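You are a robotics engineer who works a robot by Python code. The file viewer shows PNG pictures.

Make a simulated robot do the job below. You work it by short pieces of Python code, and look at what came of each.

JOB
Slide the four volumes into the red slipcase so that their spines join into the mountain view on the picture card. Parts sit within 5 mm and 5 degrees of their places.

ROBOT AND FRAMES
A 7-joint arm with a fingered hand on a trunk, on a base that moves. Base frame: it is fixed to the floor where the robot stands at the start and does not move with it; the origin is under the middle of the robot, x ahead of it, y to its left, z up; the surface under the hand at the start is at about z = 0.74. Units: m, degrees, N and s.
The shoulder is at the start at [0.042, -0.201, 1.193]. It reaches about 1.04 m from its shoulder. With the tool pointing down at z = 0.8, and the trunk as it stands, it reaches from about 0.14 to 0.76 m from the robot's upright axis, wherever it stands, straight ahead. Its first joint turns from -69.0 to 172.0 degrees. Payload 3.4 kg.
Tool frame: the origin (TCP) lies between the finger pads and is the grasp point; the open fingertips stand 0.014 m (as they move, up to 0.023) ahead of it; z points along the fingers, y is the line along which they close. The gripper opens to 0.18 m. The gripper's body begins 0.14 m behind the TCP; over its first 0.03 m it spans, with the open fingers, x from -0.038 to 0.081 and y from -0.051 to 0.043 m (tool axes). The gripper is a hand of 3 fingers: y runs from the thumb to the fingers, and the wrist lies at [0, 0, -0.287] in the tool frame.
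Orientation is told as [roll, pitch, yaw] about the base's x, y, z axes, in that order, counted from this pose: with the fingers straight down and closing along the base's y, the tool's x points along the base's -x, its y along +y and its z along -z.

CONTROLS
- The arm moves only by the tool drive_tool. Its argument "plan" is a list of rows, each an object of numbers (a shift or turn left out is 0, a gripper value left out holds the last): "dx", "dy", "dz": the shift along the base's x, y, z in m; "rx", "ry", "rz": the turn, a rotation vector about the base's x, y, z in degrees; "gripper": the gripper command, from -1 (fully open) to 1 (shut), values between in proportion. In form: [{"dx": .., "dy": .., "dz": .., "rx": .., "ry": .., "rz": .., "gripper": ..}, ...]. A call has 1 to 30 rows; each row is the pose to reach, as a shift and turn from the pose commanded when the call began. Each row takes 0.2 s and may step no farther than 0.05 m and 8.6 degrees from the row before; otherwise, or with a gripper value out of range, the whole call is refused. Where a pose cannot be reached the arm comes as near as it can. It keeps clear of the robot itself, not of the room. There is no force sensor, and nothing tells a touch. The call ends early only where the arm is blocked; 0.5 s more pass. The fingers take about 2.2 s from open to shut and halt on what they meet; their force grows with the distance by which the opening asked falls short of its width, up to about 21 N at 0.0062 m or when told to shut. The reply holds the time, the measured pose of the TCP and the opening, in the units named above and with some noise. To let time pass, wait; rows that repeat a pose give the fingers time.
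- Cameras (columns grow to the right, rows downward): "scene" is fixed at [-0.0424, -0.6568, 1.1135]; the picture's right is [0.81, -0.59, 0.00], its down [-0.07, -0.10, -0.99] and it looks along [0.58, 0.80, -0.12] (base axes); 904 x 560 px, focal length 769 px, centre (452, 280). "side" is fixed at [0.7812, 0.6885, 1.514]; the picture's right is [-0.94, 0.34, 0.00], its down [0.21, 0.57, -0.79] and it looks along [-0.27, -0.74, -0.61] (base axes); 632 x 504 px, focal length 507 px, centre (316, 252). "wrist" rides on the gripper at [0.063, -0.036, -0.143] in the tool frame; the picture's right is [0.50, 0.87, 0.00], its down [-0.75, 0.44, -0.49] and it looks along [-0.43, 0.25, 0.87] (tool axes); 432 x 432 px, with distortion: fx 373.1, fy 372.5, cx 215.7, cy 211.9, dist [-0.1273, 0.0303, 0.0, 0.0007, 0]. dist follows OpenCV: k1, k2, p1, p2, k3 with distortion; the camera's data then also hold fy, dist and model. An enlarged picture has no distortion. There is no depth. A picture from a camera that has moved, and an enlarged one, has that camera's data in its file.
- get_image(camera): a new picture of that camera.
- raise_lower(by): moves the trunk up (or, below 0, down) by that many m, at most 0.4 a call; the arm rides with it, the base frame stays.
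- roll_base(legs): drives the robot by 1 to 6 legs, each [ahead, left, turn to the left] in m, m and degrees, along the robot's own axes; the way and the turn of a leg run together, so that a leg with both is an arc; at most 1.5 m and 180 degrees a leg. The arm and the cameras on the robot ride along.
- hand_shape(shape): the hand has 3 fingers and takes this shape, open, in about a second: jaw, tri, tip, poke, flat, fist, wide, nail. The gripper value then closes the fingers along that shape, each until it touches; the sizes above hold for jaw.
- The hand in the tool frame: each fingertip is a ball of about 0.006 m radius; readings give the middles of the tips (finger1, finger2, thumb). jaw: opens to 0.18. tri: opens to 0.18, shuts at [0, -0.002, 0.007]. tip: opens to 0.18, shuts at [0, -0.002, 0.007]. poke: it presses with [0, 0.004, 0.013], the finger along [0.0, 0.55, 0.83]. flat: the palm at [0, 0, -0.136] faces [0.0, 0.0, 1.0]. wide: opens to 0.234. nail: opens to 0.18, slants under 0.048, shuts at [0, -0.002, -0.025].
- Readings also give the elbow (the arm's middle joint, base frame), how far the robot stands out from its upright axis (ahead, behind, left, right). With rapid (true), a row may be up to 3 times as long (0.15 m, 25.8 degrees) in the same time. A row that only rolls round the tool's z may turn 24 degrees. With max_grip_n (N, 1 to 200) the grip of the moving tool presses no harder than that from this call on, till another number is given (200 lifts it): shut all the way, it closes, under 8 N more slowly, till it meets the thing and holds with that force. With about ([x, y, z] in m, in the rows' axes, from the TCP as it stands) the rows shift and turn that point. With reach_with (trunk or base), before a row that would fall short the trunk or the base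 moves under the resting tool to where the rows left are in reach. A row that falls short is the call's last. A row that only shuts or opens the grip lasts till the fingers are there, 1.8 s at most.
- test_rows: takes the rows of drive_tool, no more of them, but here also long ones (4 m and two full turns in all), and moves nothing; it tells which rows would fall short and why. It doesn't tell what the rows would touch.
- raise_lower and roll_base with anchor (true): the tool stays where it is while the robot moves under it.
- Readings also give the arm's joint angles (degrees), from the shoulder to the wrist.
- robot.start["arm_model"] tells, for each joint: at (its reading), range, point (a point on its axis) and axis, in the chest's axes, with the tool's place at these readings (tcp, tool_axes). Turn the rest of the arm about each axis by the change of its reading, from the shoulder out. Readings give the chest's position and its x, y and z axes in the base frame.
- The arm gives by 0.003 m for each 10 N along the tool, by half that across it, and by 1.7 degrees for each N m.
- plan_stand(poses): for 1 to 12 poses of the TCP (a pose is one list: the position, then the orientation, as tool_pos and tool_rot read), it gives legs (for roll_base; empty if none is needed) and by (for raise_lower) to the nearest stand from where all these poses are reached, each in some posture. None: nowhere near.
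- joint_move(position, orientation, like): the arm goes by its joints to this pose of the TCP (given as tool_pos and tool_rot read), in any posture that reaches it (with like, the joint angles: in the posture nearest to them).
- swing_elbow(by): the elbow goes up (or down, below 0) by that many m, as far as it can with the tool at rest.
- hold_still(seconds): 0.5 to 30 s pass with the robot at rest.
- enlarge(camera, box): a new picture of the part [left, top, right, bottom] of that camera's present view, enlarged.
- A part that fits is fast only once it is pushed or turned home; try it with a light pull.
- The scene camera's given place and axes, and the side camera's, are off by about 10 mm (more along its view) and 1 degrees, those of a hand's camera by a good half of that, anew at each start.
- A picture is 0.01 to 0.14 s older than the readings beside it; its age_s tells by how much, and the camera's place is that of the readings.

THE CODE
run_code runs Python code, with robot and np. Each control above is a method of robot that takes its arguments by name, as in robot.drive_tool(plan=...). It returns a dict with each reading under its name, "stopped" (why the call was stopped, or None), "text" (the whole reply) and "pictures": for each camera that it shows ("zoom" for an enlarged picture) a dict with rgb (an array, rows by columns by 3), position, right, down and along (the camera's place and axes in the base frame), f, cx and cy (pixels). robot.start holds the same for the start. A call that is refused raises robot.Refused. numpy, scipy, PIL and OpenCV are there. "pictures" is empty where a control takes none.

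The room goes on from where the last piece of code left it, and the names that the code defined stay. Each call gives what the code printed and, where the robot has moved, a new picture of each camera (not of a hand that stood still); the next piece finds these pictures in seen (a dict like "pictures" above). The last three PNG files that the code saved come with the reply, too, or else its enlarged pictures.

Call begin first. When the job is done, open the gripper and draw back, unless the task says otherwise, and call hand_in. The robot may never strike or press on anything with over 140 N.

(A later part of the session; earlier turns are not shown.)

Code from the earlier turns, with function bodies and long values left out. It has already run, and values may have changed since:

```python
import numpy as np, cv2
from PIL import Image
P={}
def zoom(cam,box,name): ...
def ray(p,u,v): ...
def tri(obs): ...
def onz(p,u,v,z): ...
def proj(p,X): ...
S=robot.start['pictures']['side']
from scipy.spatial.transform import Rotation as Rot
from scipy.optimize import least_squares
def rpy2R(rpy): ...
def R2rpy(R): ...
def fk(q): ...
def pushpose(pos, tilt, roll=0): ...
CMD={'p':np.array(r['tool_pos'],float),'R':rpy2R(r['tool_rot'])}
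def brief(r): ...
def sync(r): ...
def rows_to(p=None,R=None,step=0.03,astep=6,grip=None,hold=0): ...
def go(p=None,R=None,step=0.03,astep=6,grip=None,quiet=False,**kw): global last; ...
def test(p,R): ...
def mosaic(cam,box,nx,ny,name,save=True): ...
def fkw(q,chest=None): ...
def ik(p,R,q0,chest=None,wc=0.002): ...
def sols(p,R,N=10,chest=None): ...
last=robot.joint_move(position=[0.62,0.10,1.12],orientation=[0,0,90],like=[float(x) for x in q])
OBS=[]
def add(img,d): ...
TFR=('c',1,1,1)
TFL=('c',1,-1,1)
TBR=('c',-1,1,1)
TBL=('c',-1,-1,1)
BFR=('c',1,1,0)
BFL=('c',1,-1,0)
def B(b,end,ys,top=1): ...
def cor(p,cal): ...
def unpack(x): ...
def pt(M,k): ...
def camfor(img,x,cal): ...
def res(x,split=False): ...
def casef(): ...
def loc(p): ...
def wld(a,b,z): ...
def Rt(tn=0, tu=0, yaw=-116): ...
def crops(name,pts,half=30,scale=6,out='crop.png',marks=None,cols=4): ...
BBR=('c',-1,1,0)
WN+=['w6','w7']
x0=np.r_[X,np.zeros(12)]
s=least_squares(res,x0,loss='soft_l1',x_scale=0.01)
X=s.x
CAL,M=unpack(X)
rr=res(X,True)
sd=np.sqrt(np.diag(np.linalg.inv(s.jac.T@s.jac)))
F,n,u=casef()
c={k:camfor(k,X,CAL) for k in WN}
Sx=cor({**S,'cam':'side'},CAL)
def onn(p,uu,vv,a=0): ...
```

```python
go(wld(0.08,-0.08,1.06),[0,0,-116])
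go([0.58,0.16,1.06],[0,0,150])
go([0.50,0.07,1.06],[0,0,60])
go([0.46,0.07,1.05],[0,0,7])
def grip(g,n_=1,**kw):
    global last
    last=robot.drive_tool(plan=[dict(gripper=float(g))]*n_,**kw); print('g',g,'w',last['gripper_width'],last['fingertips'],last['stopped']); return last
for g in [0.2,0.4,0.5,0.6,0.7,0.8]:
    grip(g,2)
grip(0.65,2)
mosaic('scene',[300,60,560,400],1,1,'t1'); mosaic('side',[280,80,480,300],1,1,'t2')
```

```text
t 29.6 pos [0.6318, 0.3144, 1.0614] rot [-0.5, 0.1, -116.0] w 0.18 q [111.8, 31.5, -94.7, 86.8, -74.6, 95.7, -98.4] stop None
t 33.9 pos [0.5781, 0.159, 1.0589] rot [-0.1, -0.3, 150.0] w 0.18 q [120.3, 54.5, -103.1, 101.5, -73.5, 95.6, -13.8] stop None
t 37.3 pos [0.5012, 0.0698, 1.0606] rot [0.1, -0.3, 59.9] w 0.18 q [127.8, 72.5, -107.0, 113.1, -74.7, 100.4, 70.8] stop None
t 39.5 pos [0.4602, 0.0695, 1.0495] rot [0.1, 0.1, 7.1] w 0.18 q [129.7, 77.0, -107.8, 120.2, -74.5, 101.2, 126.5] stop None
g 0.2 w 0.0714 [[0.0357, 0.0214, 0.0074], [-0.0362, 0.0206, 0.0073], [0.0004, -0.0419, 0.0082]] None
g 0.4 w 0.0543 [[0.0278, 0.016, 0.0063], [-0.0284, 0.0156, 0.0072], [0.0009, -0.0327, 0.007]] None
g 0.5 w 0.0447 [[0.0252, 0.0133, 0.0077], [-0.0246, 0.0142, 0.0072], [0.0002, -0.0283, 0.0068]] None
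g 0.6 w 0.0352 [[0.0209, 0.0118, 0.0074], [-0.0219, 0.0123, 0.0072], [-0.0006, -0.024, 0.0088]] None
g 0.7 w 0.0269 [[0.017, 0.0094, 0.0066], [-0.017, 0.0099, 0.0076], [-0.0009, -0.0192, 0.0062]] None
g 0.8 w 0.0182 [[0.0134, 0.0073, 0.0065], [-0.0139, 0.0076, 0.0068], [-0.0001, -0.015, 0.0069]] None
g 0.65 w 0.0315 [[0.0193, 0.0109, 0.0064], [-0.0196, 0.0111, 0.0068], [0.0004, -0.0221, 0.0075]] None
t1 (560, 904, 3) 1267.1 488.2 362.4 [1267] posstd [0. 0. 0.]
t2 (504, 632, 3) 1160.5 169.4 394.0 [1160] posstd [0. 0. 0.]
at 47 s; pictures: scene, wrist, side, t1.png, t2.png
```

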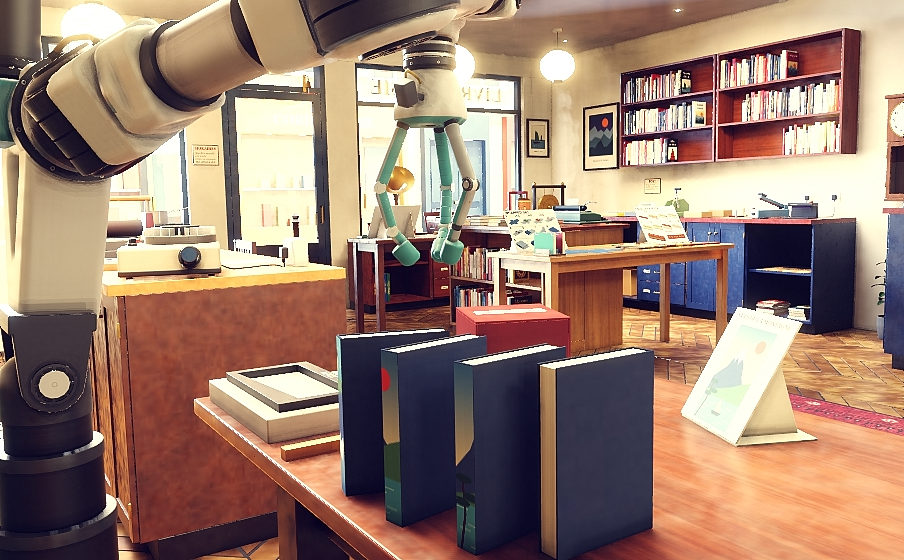

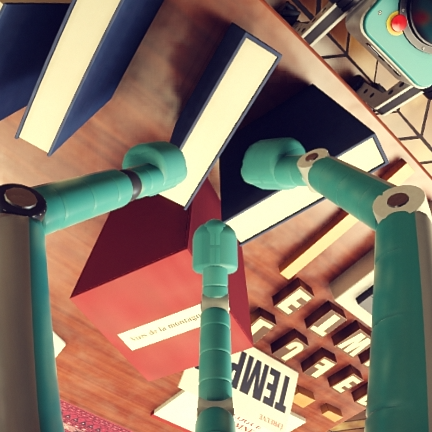

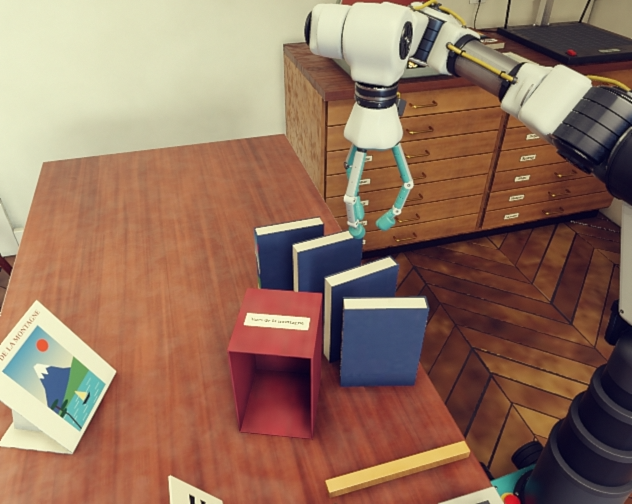

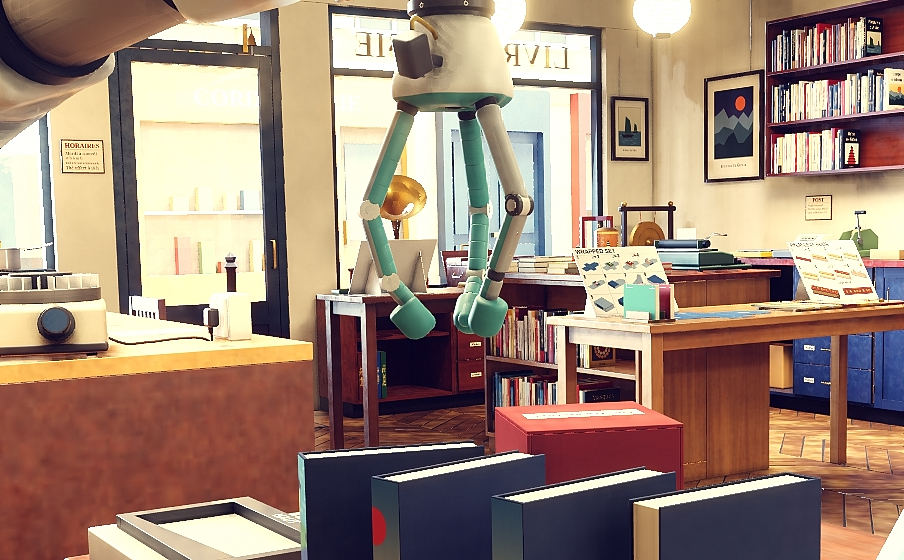

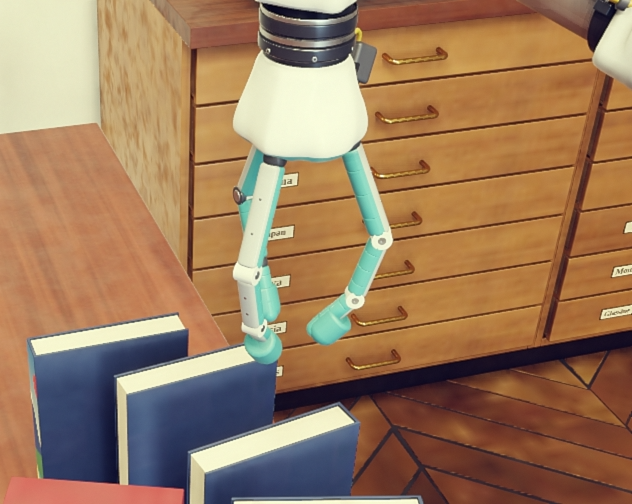

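```python
def boxpts(c,R,dims):
    return np.array([c+R@(np.array([a,b,t])*np.array(dims)/2) for a in(1,-1) for b in (1,-1) for t in (1,-1)])
EDG=[(0,1),(2,3),(4,5),(6,7),(0,2),(1,3),(4,6),(5,7),(0,4),(1,5),(2,6),(3,7)]
def Rz(th): return Rot.from_rotvec([0,0,th]).as_matrix()
def objbox(k):
    d=M['cd'] if k=='c' else M['bd']; return boxpts(np.array([M[k][0],M[k][1],M['z']+d[2]/2]),Rz(M[k][2]),d)
def overlay(name,boxes,out=None,lines=False):
    p=cor(P[name],CAL); im=P[name]['rgb'].copy()
    for b in boxes:
        uv=proj(p,b)-0.5
        for i,j in EDG:
            if lines: cv2.line(im,tuple((uv[i]*16).astype(int)),tuple((uv[j]*16).astype(int)),(0,255,0),1,cv2.LINE_AA,4)
        for a in uv: cv2.circle(im,tuple((a*16).astype(int)),32,(0,255,0),-1,cv2.LINE_AA,4)
    Image.fromarray(im).save(out or name+'.png')
def fine(p=None,R=None,tol=0.0005,it=2,**kw):
    # go, then correct the measured error
    p=CMD['p'].copy() if p is None else np.array(p,float); R=CMD['R'].copy() if R is None else (rpy2R(R) if np.ndim(R)==1 else R)
    go(p,R,quiet=True,**kw)
    for i in range(it):
        e=p-np.array(last['tool_pos']); er=Rot.from_matrix(R@rpy2R(last['tool_rot']).T)
        if np.linalg.norm(e)<tol and er.magnitude()*57.3<0.2: break
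        go(CMD['p']+e,er.as_matrix()@CMD['R'],quiet=True); CMD['p']=p.copy(); CMD['R']=R.copy()
    brief(last)
def graspose(k,e=0.025,z=0.921,off=0.007):
    x,y,th=M[k]; yaw=th+np.pi
    p=np.array([x+e*np.cos(th)-off*np.sin(yaw),y+e*np.sin(th)+off*np.cos(yaw),z]); return p,rpy2R([0,0,np.degrees(yaw)])
gp,gR=graspose(4); print(gp)
grip(0.22,2)
fine(gp+[0,0,0.05],gR)
mosaic('wrist',[0,0,432,432],2,2,'t1'); overlay('t1',[objbox(k) for k in ['c',1,2,3,4]])
```

```text
[0.4347 0.073  0.921 ]
g 0.22 w 0.0692 [[0.0362, 0.0201, 0.0075], [-0.0362, 0.0194, 0.0071], [0.0004, -0.0409, 0.008]] None
t 50.8 pos [0.4352, 0.073, 0.9718] rot [0.3, 0.2, 7.2] w 0.0692 q [122.1, 82.3, -110.3, 127.7, -82.2, 94.1, 128.1] stop None
t1 (866, 866, 3) 684.5 433.2 424.0 [684, 686, 681, 682] posstd [0. 0. 0.]
at 51 s; pictures: scene, wrist, side, t1.png
```

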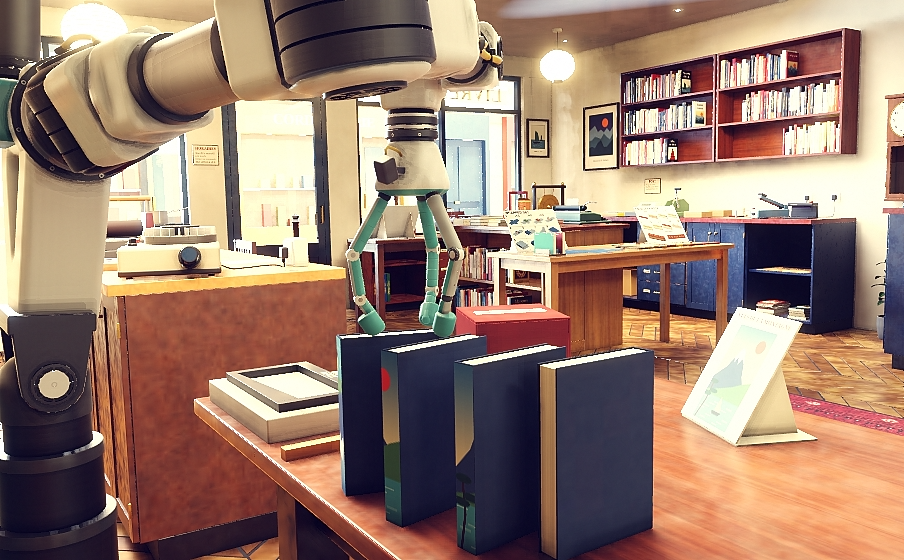

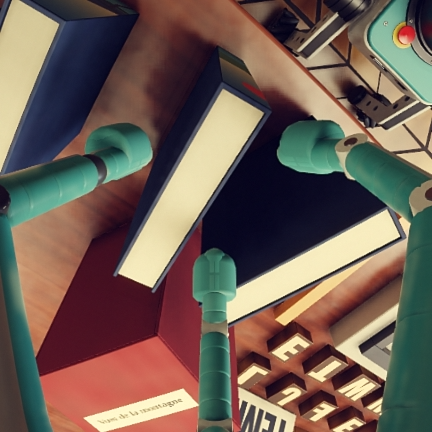

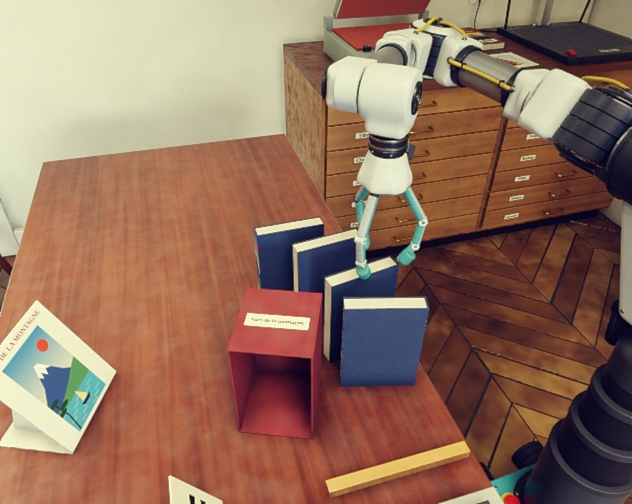

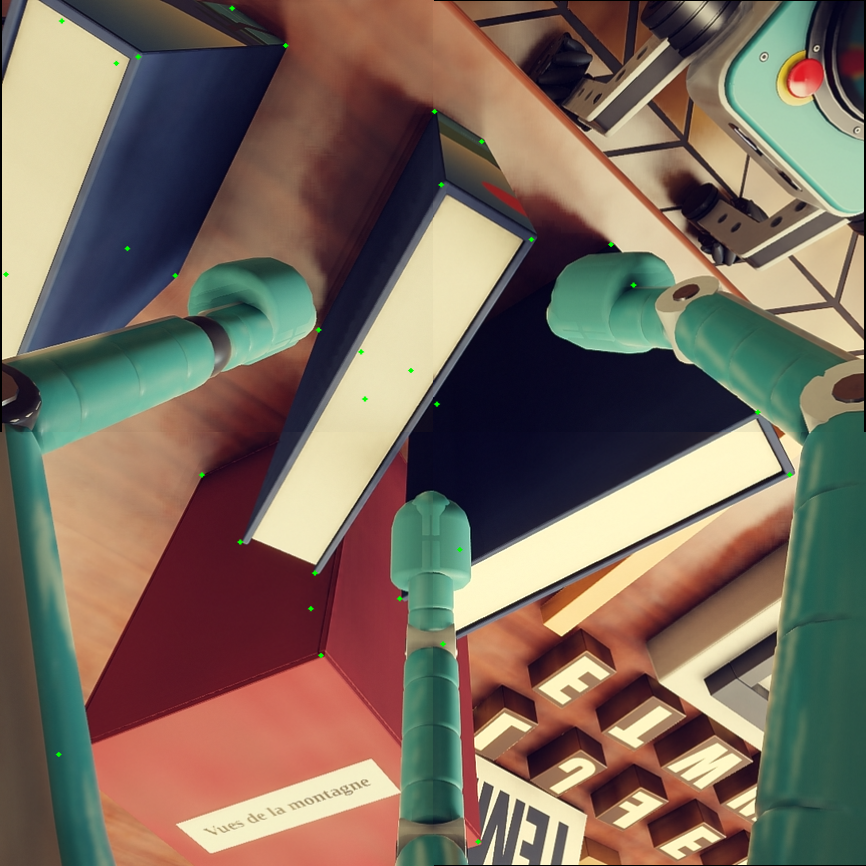

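```python
fine(gp,gR,step=0.012)
mosaic('wrist',[0,0,432,432],2,2,'t1'); overlay('t1',[objbox(k) for k in [4]])
grip(0.42,2)
grip(1,3,max_grip_n=6)
grip(1,3,max_grip_n=200)
brief(last)
mosaic('wrist',[0,0,432,432],2,2,'t2'); overlay('t2',[objbox(k) for k in [4]])
```

```text
t 53.3 pos [0.4341, 0.0743, 0.9211] rot [-0.4, 0.2, 7.2] w 0.0692 q [115.6, 82.2, -113.0, 128.6, -88.7, 87.9, 128.8] stop None
t1 (866, 866, 3) 684.5 433.2 424.0 [684, 686, 681, 682] posstd [0. 0. 0.]
g 0.42 w 0.051 [[0.0268, 0.0149, 0.0069], [-0.0284, 0.0159, 0.0073], [0.0005, -0.0318, 0.0071]] None
g 1 w 0.0351 [[0.0146, 0.011, 0.0086], [-0.0228, 0.0127, 0.0067], [0.0001, -0.0286, 0.0078]] None
g 1 w 0.0305 [[-0.0012, 0.0077, 0.0056], [-0.0092, 0.0086, 0.0033], [0.0001, -0.0293, 0.0077]] None
t 57.0 pos [0.4348, 0.073, 0.9211] rot [-0.4, 0.3, 7.3] w 0.0305 q [115.6, 82.2, -113.0, 128.6, -88.7, 87.9, 128.7] stop None
t2 (866, 866, 3) 684.5 433.2 424.0 [684, 686, 681, 682] posstd [0. 0. 0.]
at 57 s; pictures: scene, wrist, side, t1.png, t2.png
```

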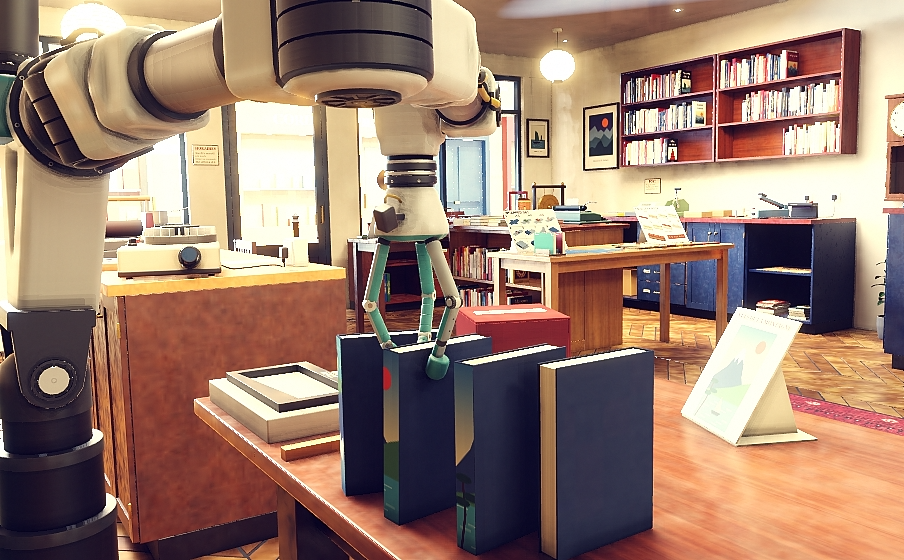

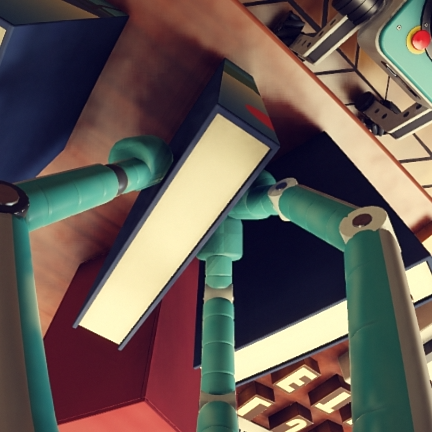

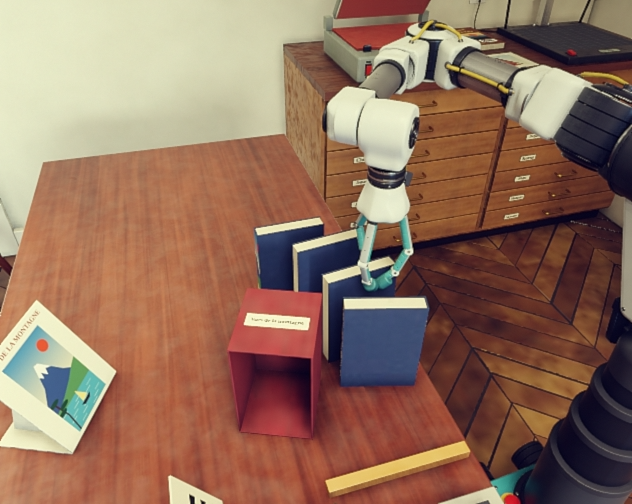

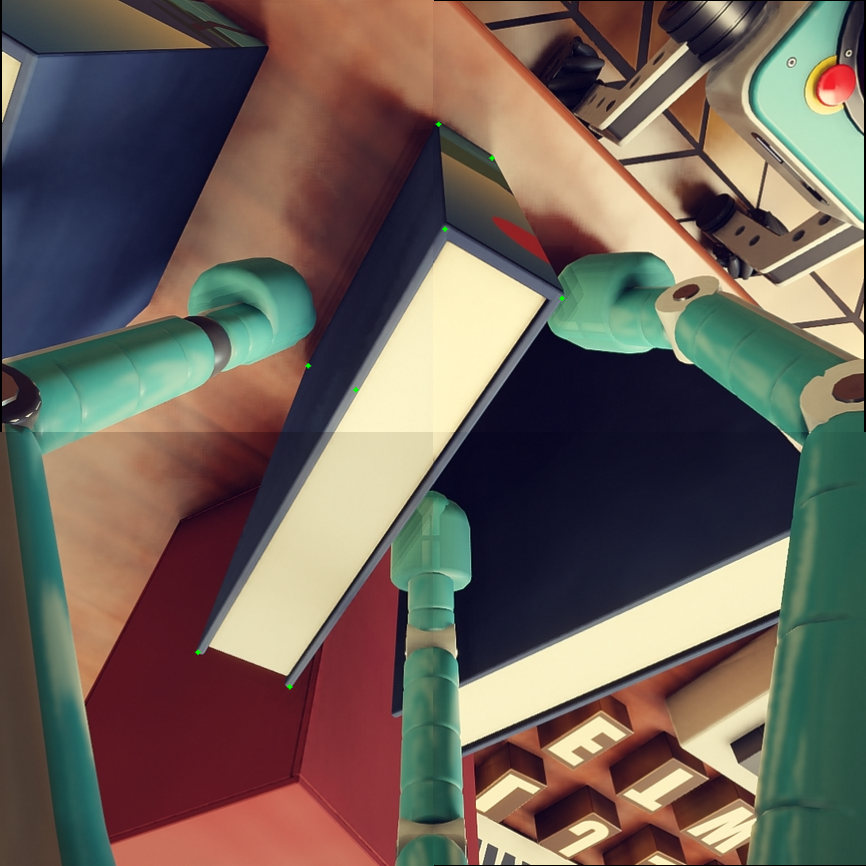

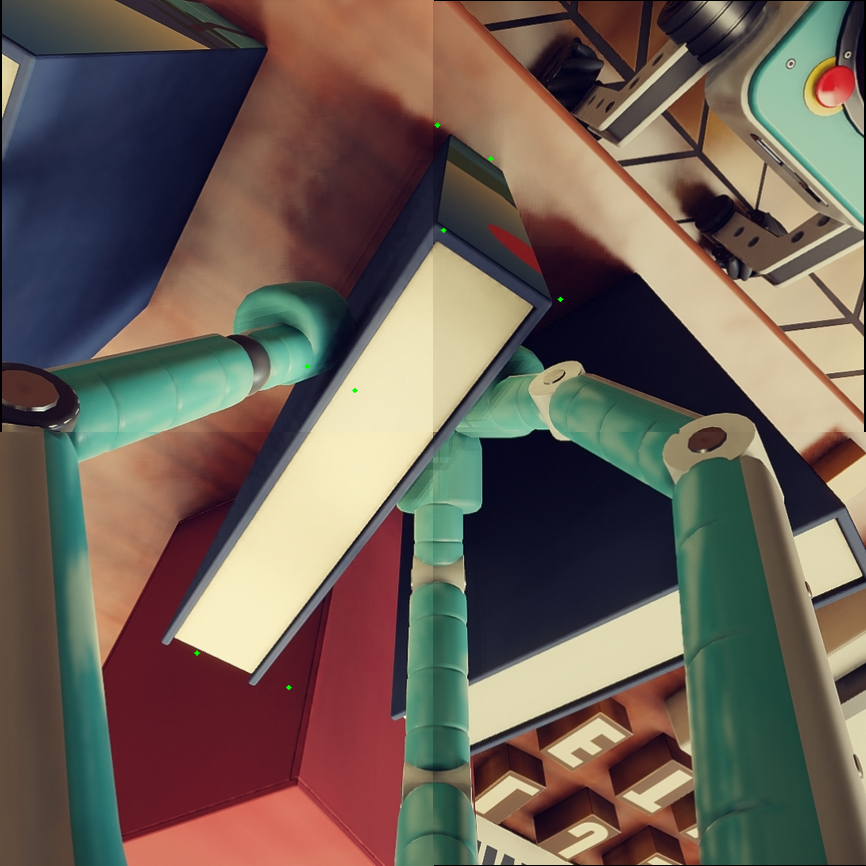

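```python
for g in [0.8,0.7,0.62,0.55,0.48,0.4,0.3]:
    grip(g,2)
mosaic('wrist',[0,0,432,432],2,2,'t2'); overlay('t2',[objbox(k) for k in [4]])
```

```text
g 0.8 w 0.0308 [[-0.001, 0.007, 0.0059], [-0.0098, 0.0065, 0.0028], [0.0, -0.0283, 0.0062]] None
g 0.7 w 0.0314 [[-0.001, 0.0058, 0.006], [-0.0106, 0.0056, 0.0048], [-0.0003, -0.0311, 0.0074]] None
g 0.62 w 0.0345 [[0.0004, 0.0083, 0.0062], [-0.0109, 0.0068, 0.0037], [0.0006, -0.0326, 0.0069]] None
g 0.55 w 0.0345 [[0.003, 0.0105, 0.006], [-0.0135, 0.0085, 0.0033], [-0.0005, -0.0311, 0.0072]] None
g 0.48 w 0.0469 [[0.0255, 0.0152, 0.0082], [-0.0266, 0.0155, 0.0067], [0.0006, -0.03, 0.007]] None
g 0.4 w 0.0548 [[0.0303, 0.0169, 0.0072], [-0.0289, 0.0168, 0.0066], [0.0002, -0.033, 0.0064]] None
g 0.3 w 0.0634 [[0.0341, 0.0196, 0.0083], [-0.0324, 0.019, 0.0068], [-0.0003, -0.0384, 0.0062]] None
t2 (866, 866, 3) 684.5 433.2 424.0 [684, 686, 681, 682] posstd [0. 0. 0.]
at 64 s; pictures: scene, wrist, side, t2.png
```

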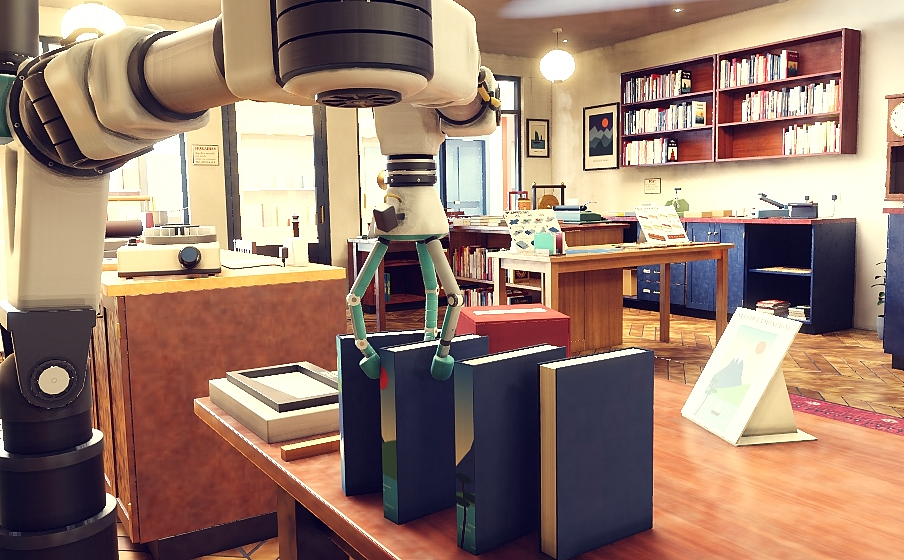

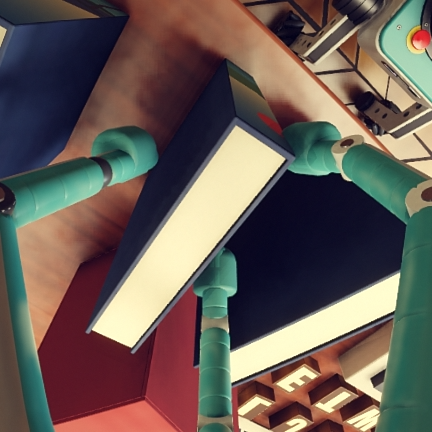

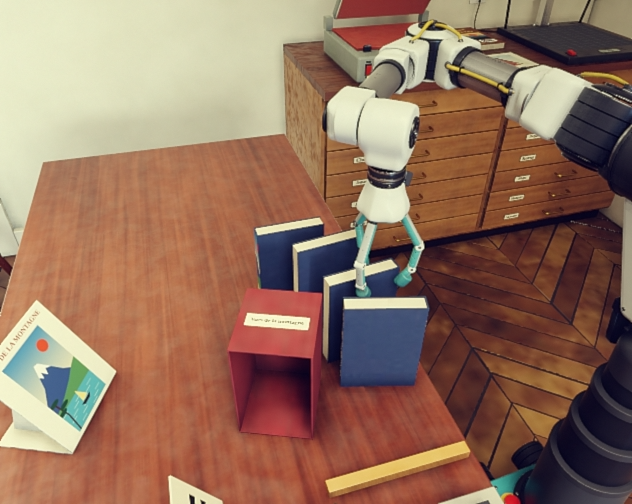

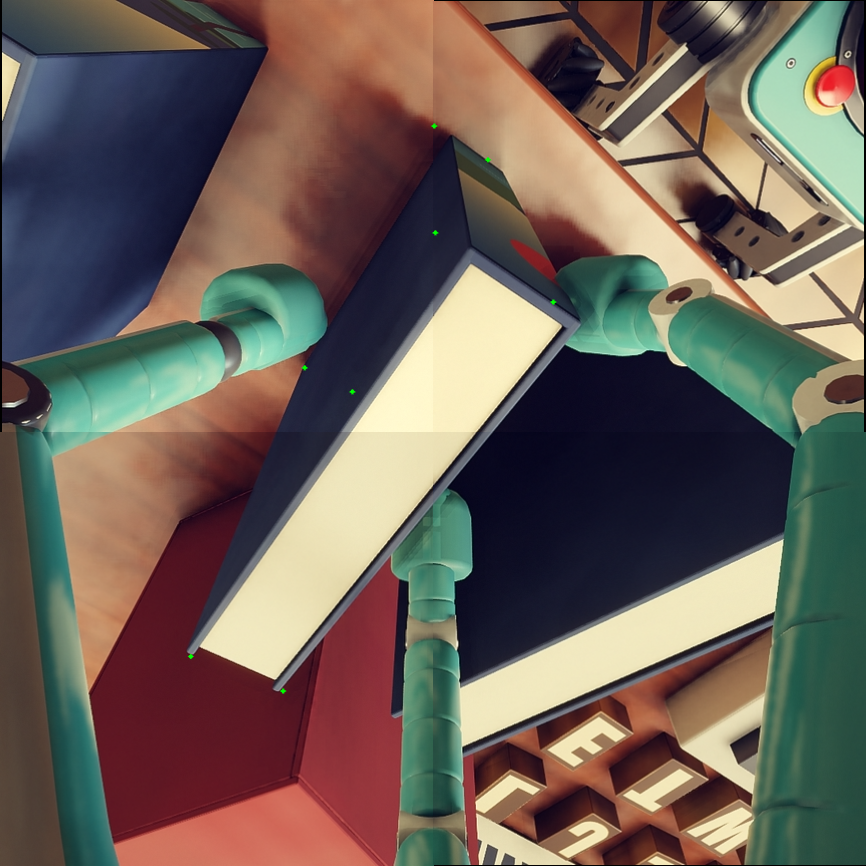

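```python
for i in range(5):
    last=robot.drive_tool(plan=[dict(gripper=0.3)]); print(last['tool_pos'],last['tool_rot'],last['pictures']['wrist']['position'] if 'wrist' in last['pictures'] else None)
print(CMD['p'],R2rpy(CMD['R']))
print(P['t1']['position'],P['t2']['position'],P['t1']['along'],P['t2']['along'])
cc=cor(P['t1'],CAL); zt=M['z']+M['bd'][2]
pp=np.array([onz(cc,*uv,zt) for uv in [(469,244),(580,323),(188,651),(278,691)]]); print(pp, onz(cc,452,136,M['z']))
ctr=pp.mean(0); d=pp[:2].mean(0)-pp[2:].mean(0); print(ctr,np.degrees(np.arctan2(d[1],d[0]))%360,np.linalg.norm(d),np.linalg.norm(pp[0]-pp[1]),np.linalg.norm(pp[2]-pp[3]))
```

```text
[0.4335, 0.0738, 0.9222] [-0.2, 0.2, 7.2] None
[0.4335, 0.0738, 0.9222] [-0.2, 0.2, 7.2] None
[0.4335, 0.0739, 0.9223] [-0.2, 0.3, 7.2] None
[0.4336, 0.0739, 0.9223] [-0.2, 0.3, 7.2] None
[0.4335, 0.0739, 0.9223] [-0.2, 0.3, 7.2] None
[0.4347 0.073  0.921 ] [0.     0.     6.9723]
[0.3763 0.0293 1.0653] [0.3748 0.0306 1.0644] [ 0.3894  0.2933 -0.8732] [ 0.389   0.2925 -0.8736]
[[0.3925 0.052  0.9389]
 [0.3913 0.0817 0.9389]
 [0.5324 0.0607 0.9389]
 [0.5313 0.0899 0.9389]] [0.3934 0.0542 0.7404]
[0.4619 0.0711 0.9389] 183.43757982775543 0.14014085754275835 0.0297267206407355 0.029267356406608366
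at 66 s; pictures: scene, wrist, side
```

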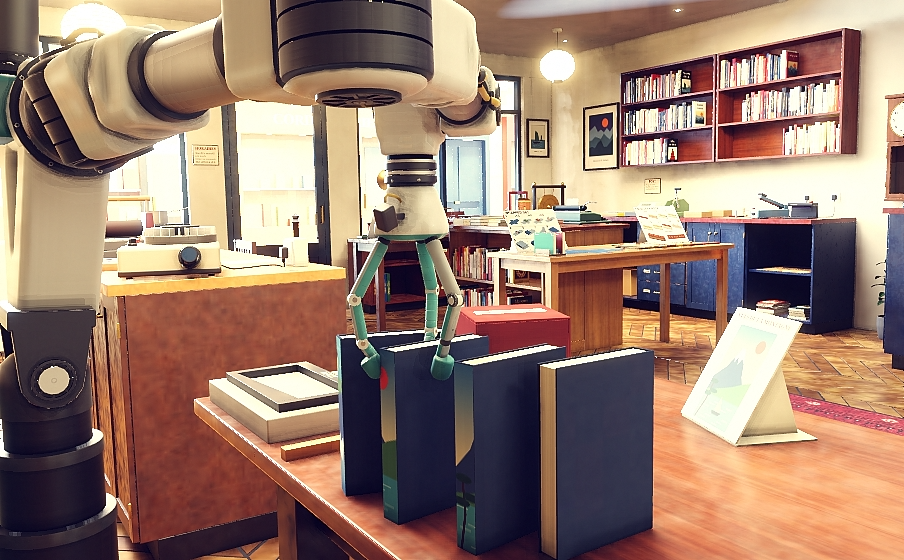

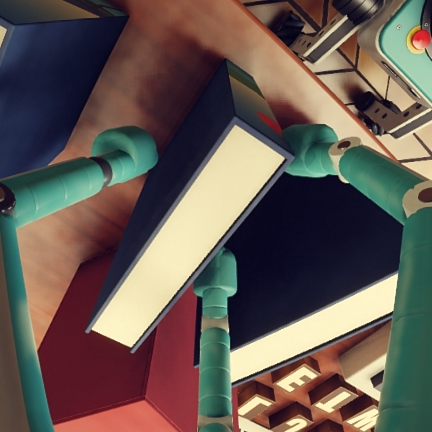

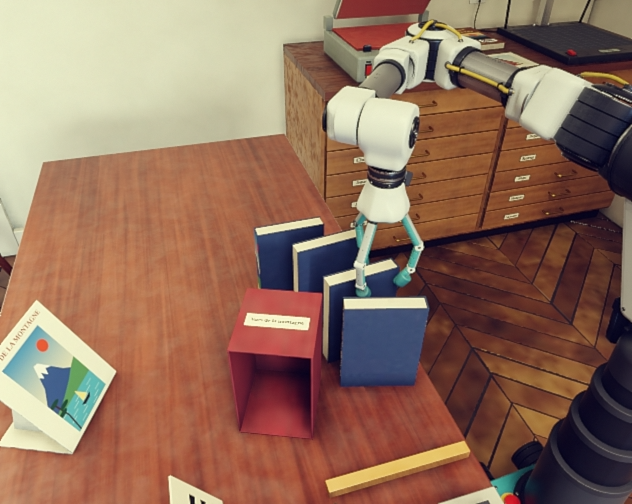

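```python
M[4]=np.array([0.4619,0.0711,np.radians(183.44)])
ERR=[]
def mv(p=None,R=None,**kw):
    go(p,R,**kw); ERR.append(np.r_[np.array(last['tool_pos'])-CMD['p'],Rot.from_matrix(rpy2R(last['tool_rot'])@CMD['R'].T).as_rotvec(degrees=True)]); return last
gp,gR=graspose(4,e=0.015,off=0.0072); print(gp)
mv(gp,gR,step=0.005,astep=2)
for g in [0.42,0.48,0.53,0.57,0.61]:
    grip(g,3)
mosaic('wrist',[0,0,432,432],2,2,'t2'); overlay('t2',[objbox(k) for k in [4]])
```

```text
[0.4465 0.0774 0.921 ]
t 67.5 pos [0.4454, 0.0771, 0.9208] rot [-0.5, 0.2, 3.7] w 0.0627 q [114.9, 80.0, -112.7, 127.0, -88.5, 87.2, 132.7] stop None
g 0.42 w 0.0518 [[0.0283, 0.0167, 0.0069], [-0.0279, 0.0156, 0.0075], [-0.0003, -0.0318, 0.0076]] None
g 0.48 w 0.0476 [[0.0261, 0.0159, 0.007], [-0.0264, 0.0152, 0.0065], [0.0008, -0.03, 0.0071]] None
g 0.53 w 0.0422 [[0.025, 0.0137, 0.0075], [-0.0252, 0.0136, 0.0081], [0.0, -0.028, 0.0073]] None
g 0.57 w 0.0404 [[0.0202, 0.0111, 0.0065], [-0.0186, 0.0124, 0.0063], [0.0011, -0.0255, 0.0074]] None
g 0.61 w 0.0386 [[0.0157, 0.0108, 0.0044], [-0.0147, 0.0103, 0.0056], [0.0006, -0.0286, 0.0073]] None
t2 (866, 866, 3) 684.5 433.2 424.0 [684, 686, 681, 682] posstd [0. 0. 0.]
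at 74 s; pictures: scene, wrist, side, t2.png
```

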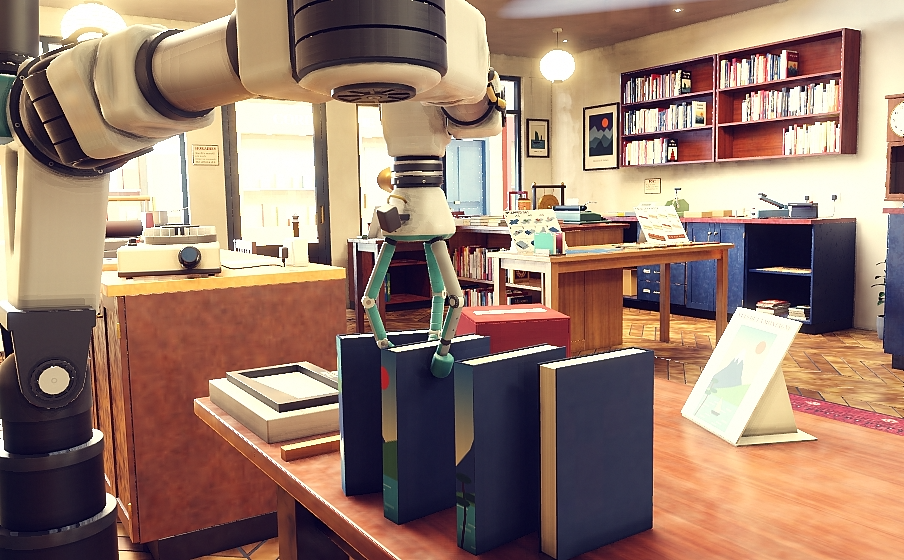

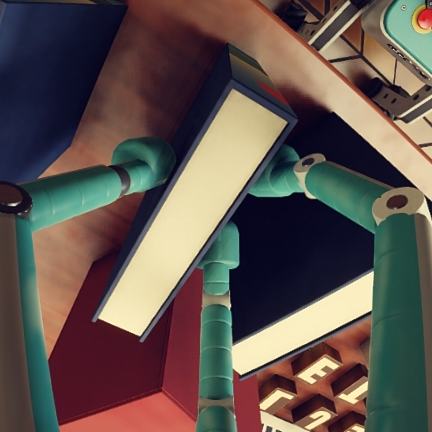

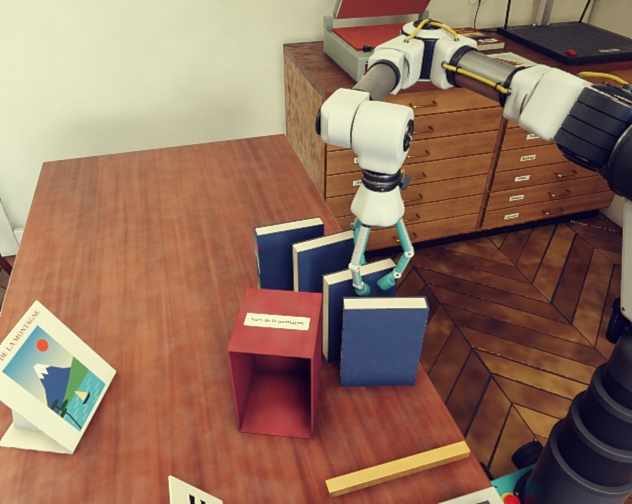

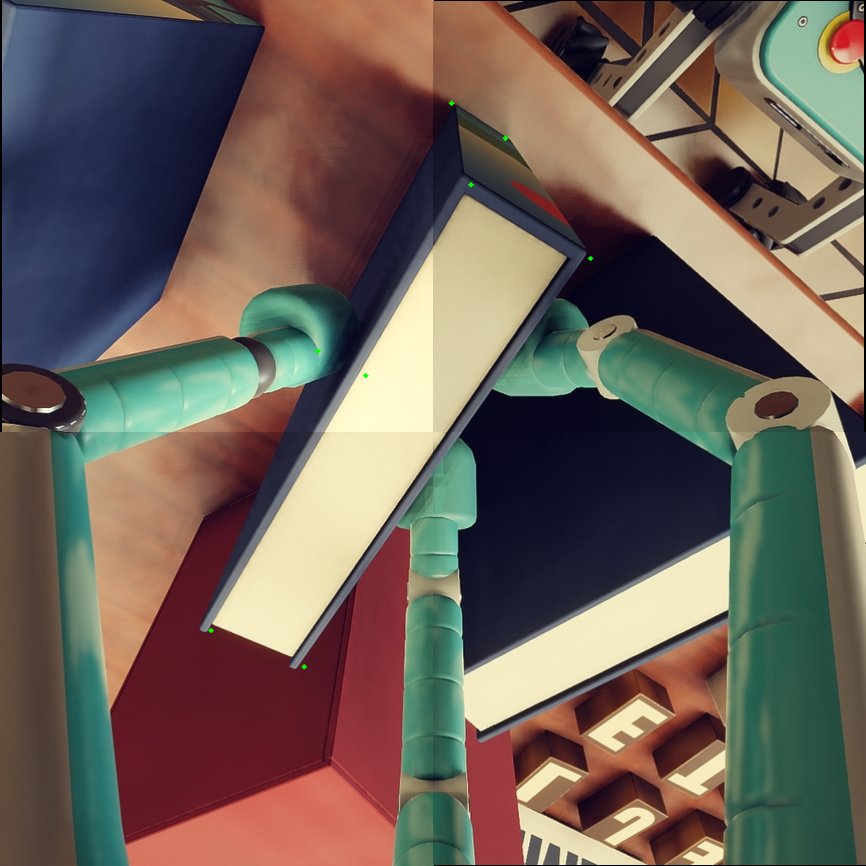

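```python
grip(0.65,3)
mv(CMD['p']+[0,0,0.012],step=0.004)
print(last['fingertips'])
last=robot.hold_still(seconds=1.5); print(last['fingertips'],last['gripper_width'])
mosaic('wrist',[0,0,432,432],2,2,'t2')
mosaic('scene',[340,310,560,540],1,1,'t3')
```

```text
g 0.65 w 0.0394 [[0.0144, 0.0091, 0.0051], [-0.014, 0.0079, 0.0053], [-0.0002, -0.0278, 0.0054]] None
t 75.9 pos [0.4455, 0.0771, 0.9329] rot [-0.3, 0.3, 3.7] w 0.0354 q [115.7, 80.3, -111.5, 126.9, -87.0, 88.8, 132.4] stop None
[[0.0053, 0.0093, 0.0011], [-0.0054, 0.0094, 0.0029], [0.0003, -0.0275, 0.0058]]
[[0.006, 0.0104, 0.003], [-0.0065, 0.0105, 0.0029], [0.0001, -0.0271, 0.0068]] 0.0354
t2 (866, 866, 3) 684.5 433.2 424.0 [684, 686, 681, 682] posstd [0. 0. 0.]
t3 (560, 904, 3) 1873.1 456.9 -73.0 [1873] posstd [0. 0. 0.]
at 77 s; pictures: scene, wrist, side, t2.png, t3.png
```

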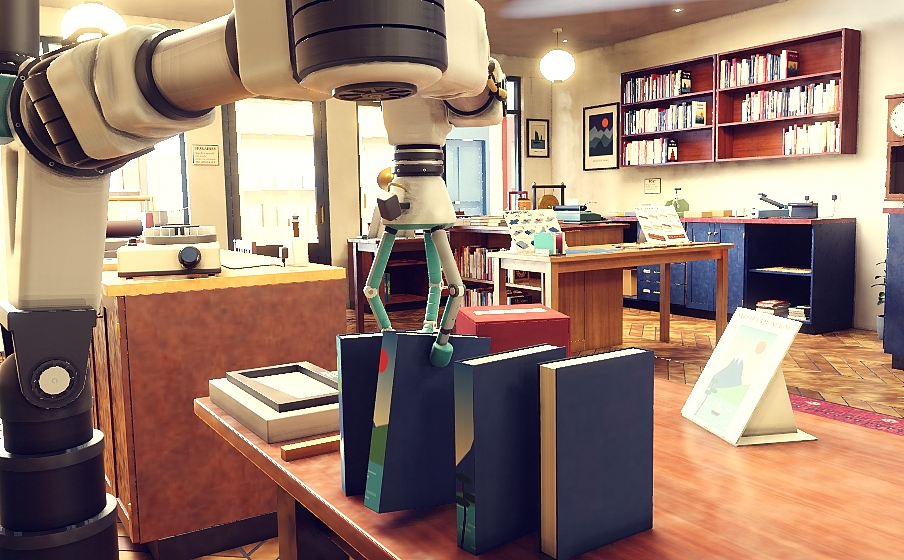

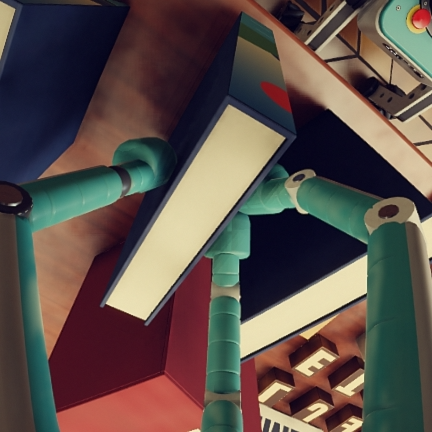

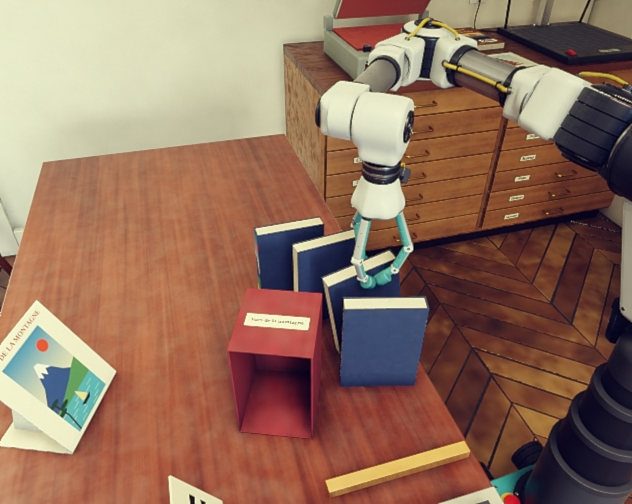

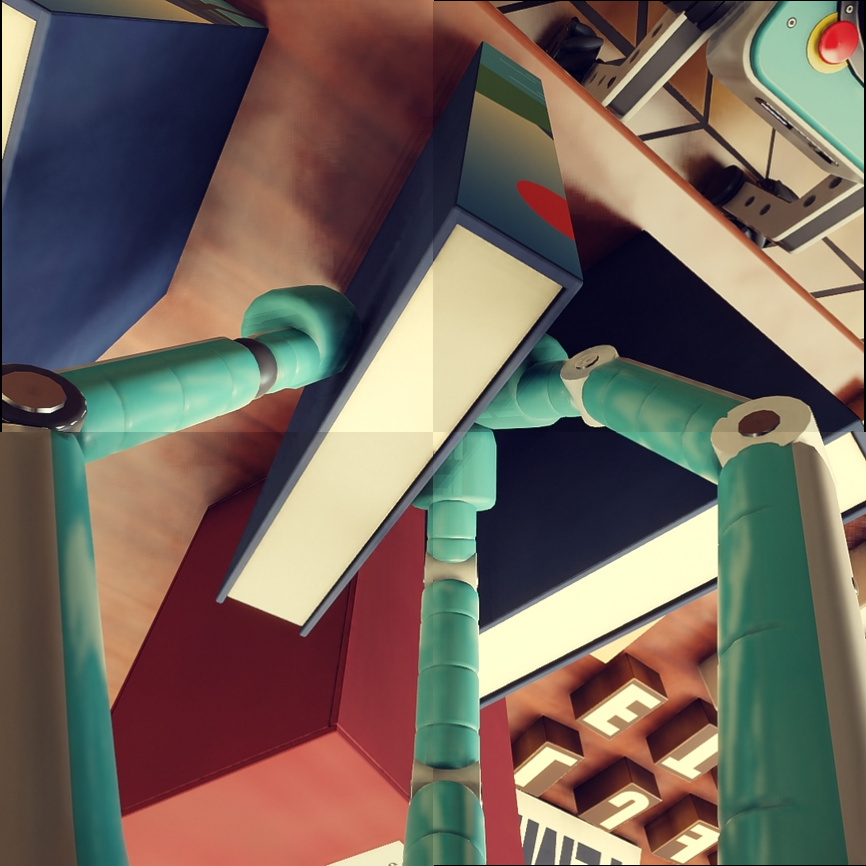

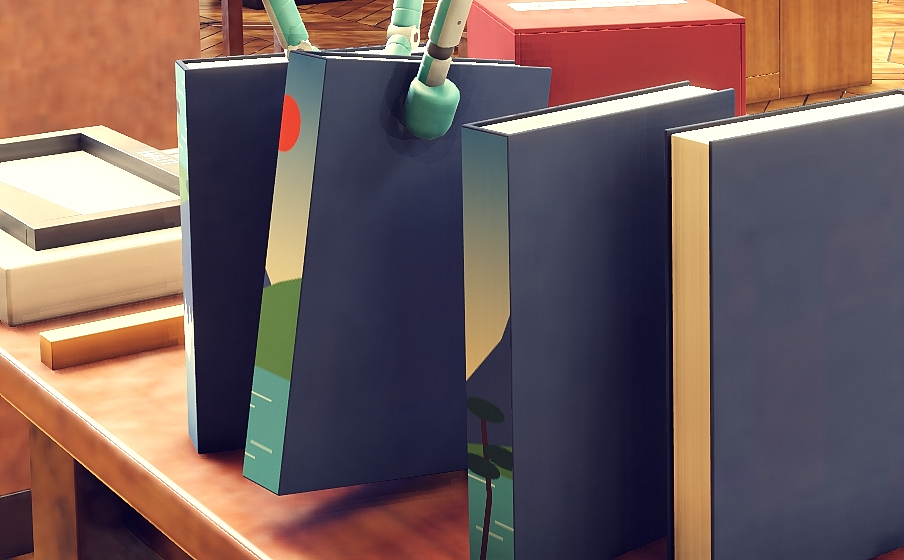

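```python
def fitbox(obs,c0,R0_,dims=None,verbose=True):
    # obs: (image, (a,s,t), uv); a=+1 spine, s=+1 left of the spine normal, t=+1 top / -1 bottom
    dims=M['bd'] if dims is None else dims
    cams={i:(cor(P[i],CAL) if isinstance(i,str) else None) for i,_,_ in obs}
    def f(x):
        R=Rot.from_rotvec(x[3:]).as_matrix()@R0_
        return np.concatenate([proj(cams[i],c0+x[:3]+R@(np.array(k)*dims/2))[0]-np.array(uv) for i,k,uv in obs])
    s=least_squares(f,np.zeros(6),loss='soft_l1',x_scale=0.01); c=c0+s.x[:3]; R=Rot.from_rotvec(s.x[3:]).as_matrix()@R0_
    e=Rot.from_matrix(R).as_euler('ZYX',degrees=True)
    if verbose: print('centre',c,'yaw,pitch,roll',e,'res',s.fun.round(1))
    return c,R
c0=np.array([0.46,0.07,0.85]);R0b=Rz(M[4][2])
wo=[('t2',(1,1,1),(457,204)),('t2',(1,-1,1),(583,281)),('t2',(-1,1,1),(217,601)),('t2',(-1,-1,1),(304,637)),('t2',(1,1,-1),(483,42)),('t2',(1,-1,-1),(541,79))]
so=[('t3',(1,1,1),(326,57)),('t3',(1,-1,1),(290,52)),('t3',(1,1,-1),(279,495)),('t3',(1,-1,-1),(243,476)),('t3',(-1,1,1),(551,68))]
cb,Rb=fitbox(wo,c0,R0b); cb,Rb=fitbox(wo+so,c0,R0b)
print(boxpts(cb,Rb,M['bd'])); print(CMD['p'])
```

```text
centre [0.4481 0.0685 0.8518] yaw,pitch,roll [-176.4659   -9.0616   -0.4012] res [-0.4  0.3  0.4 -0.2 -0.6  0.1  0.7 -0.4  0.3 -0.7 -0.3  1.1]
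centre [0.4485 0.0685 0.8507] yaw,pitch,roll [-176.586    -9.0559   -0.3056] res [-0.4  0.9 -0.9 -0.1 -0.1 -2.1  0.6 -2.7 -0.3 -0.1 -1.3  1.7 -2.1  0.4
 -2.4 -2.5 -0.8 -0.5  0.2 -0.5 -1.1 -2.1]
[[0.3964 0.0504 0.9595]
 [0.3652 0.0496 0.7635]
 [0.3947 0.0792 0.9597]
 [0.3635 0.0784 0.7636]
 [0.5335 0.0586 0.9377]
 [0.5022 0.0578 0.7416]
 [0.5318 0.0874 0.9378]
 [0.5005 0.0866 0.7418]]
[0.4465 0.0774 0.933 ]
at 77 s; pictures: none, as the robot has not moved
```

```python
def path(pts,Rs=None,grips=None,**kw):
    # rows through absolute points
    global last
    plan=[]
    for i,p in enumerate(pts):
        d=np.array(p)-CMD['p']; row=dict(dx=float(d[0]),dy=float(d[1]),dz=float(d[2]))
        if Rs is not None:
            rv=Rot.from_matrix(Rs[i]@CMD['R'].T).as_rotvec(degrees=True); row.update(rx=float(rv[0]),ry=float(rv[1]),rz=float(rv[2]))
        if grips is not None: row['gripper']=float(grips[i])
        plan.append(row)
    last=robot.drive_tool(plan=plan,**kw)
    CMD['p']=np.array(pts[-1],float)
    if Rs is not None: CMD['R']=Rs[-1]
    err=np.linalg.norm(np.array(last['tool_pos'])-CMD['p'])
    if last['stopped'] or err>0.008:
        print('!!',last['text']); sync(last); raise RuntimeError('short')
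    brief(last)
ax=np.array([np.cos(np.radians(3.44)),np.sin(np.radians(3.44)),0]); up=np.array([0,0,1.])
mv(CMD['p']+0.005*up,step=0.003)
mv(CMD['p']+0.028*ax,step=0.004)
mv(CMD['p']-0.005*up,step=0.002)
p0=CMD['p'].copy(); pts=[]
for a in np.radians(np.linspace(0,9,13)[1:]):
    dx=-0.054*np.cos(a)-0.1876*np.sin(a)+0.054; dz=-0.054*np.sin(a)+0.1876*np.cos(a)-0.1876
    pts.append(p0+dx*ax+dz*up)
path(pts)
mosaic('wrist',[0,0,432,432],2,2,'t2')
mosaic('scene',[340,310,560,540],1,1,'t3')
```

```text
t 78.4 pos [0.4466, 0.0777, 0.9364] rot [-0.3, 0.3, 3.7] w 0.034 q [116.0, 80.1, -111.0, 126.8, -86.6, 89.2, 132.4] stop None
t 80.2 pos [0.4737, 0.0801, 0.9389] rot [-0.3, 0.3, 3.7] w 0.0348 q [114.7, 76.6, -110.4, 122.4, -86.0, 88.2, 131.3] stop None
t 81.3 pos [0.4726, 0.0785, 0.9349] rot [-0.4, 0.3, 3.7] w 0.0345 q [114.3, 76.6, -110.6, 122.4, -86.5, 87.8, 131.3] stop None
t 84.3 pos [0.4435, 0.0774, 0.9219] rot [-0.4, 0.2, 3.7] w 0.0358 q [113.2, 80.3, -110.6, 127.2, -88.5, 87.7, 132.8] stop None
t2 (866, 866, 3) 684.5 433.2 424.0 [684, 686, 681, 682] posstd [0. 0. 0.]
t3 (560, 904, 3) 1873.1 456.9 -73.0 [1873] posstd [0. 0. 0.]
at 84 s; pictures: scene, wrist, side, t2.png, t3.png
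```

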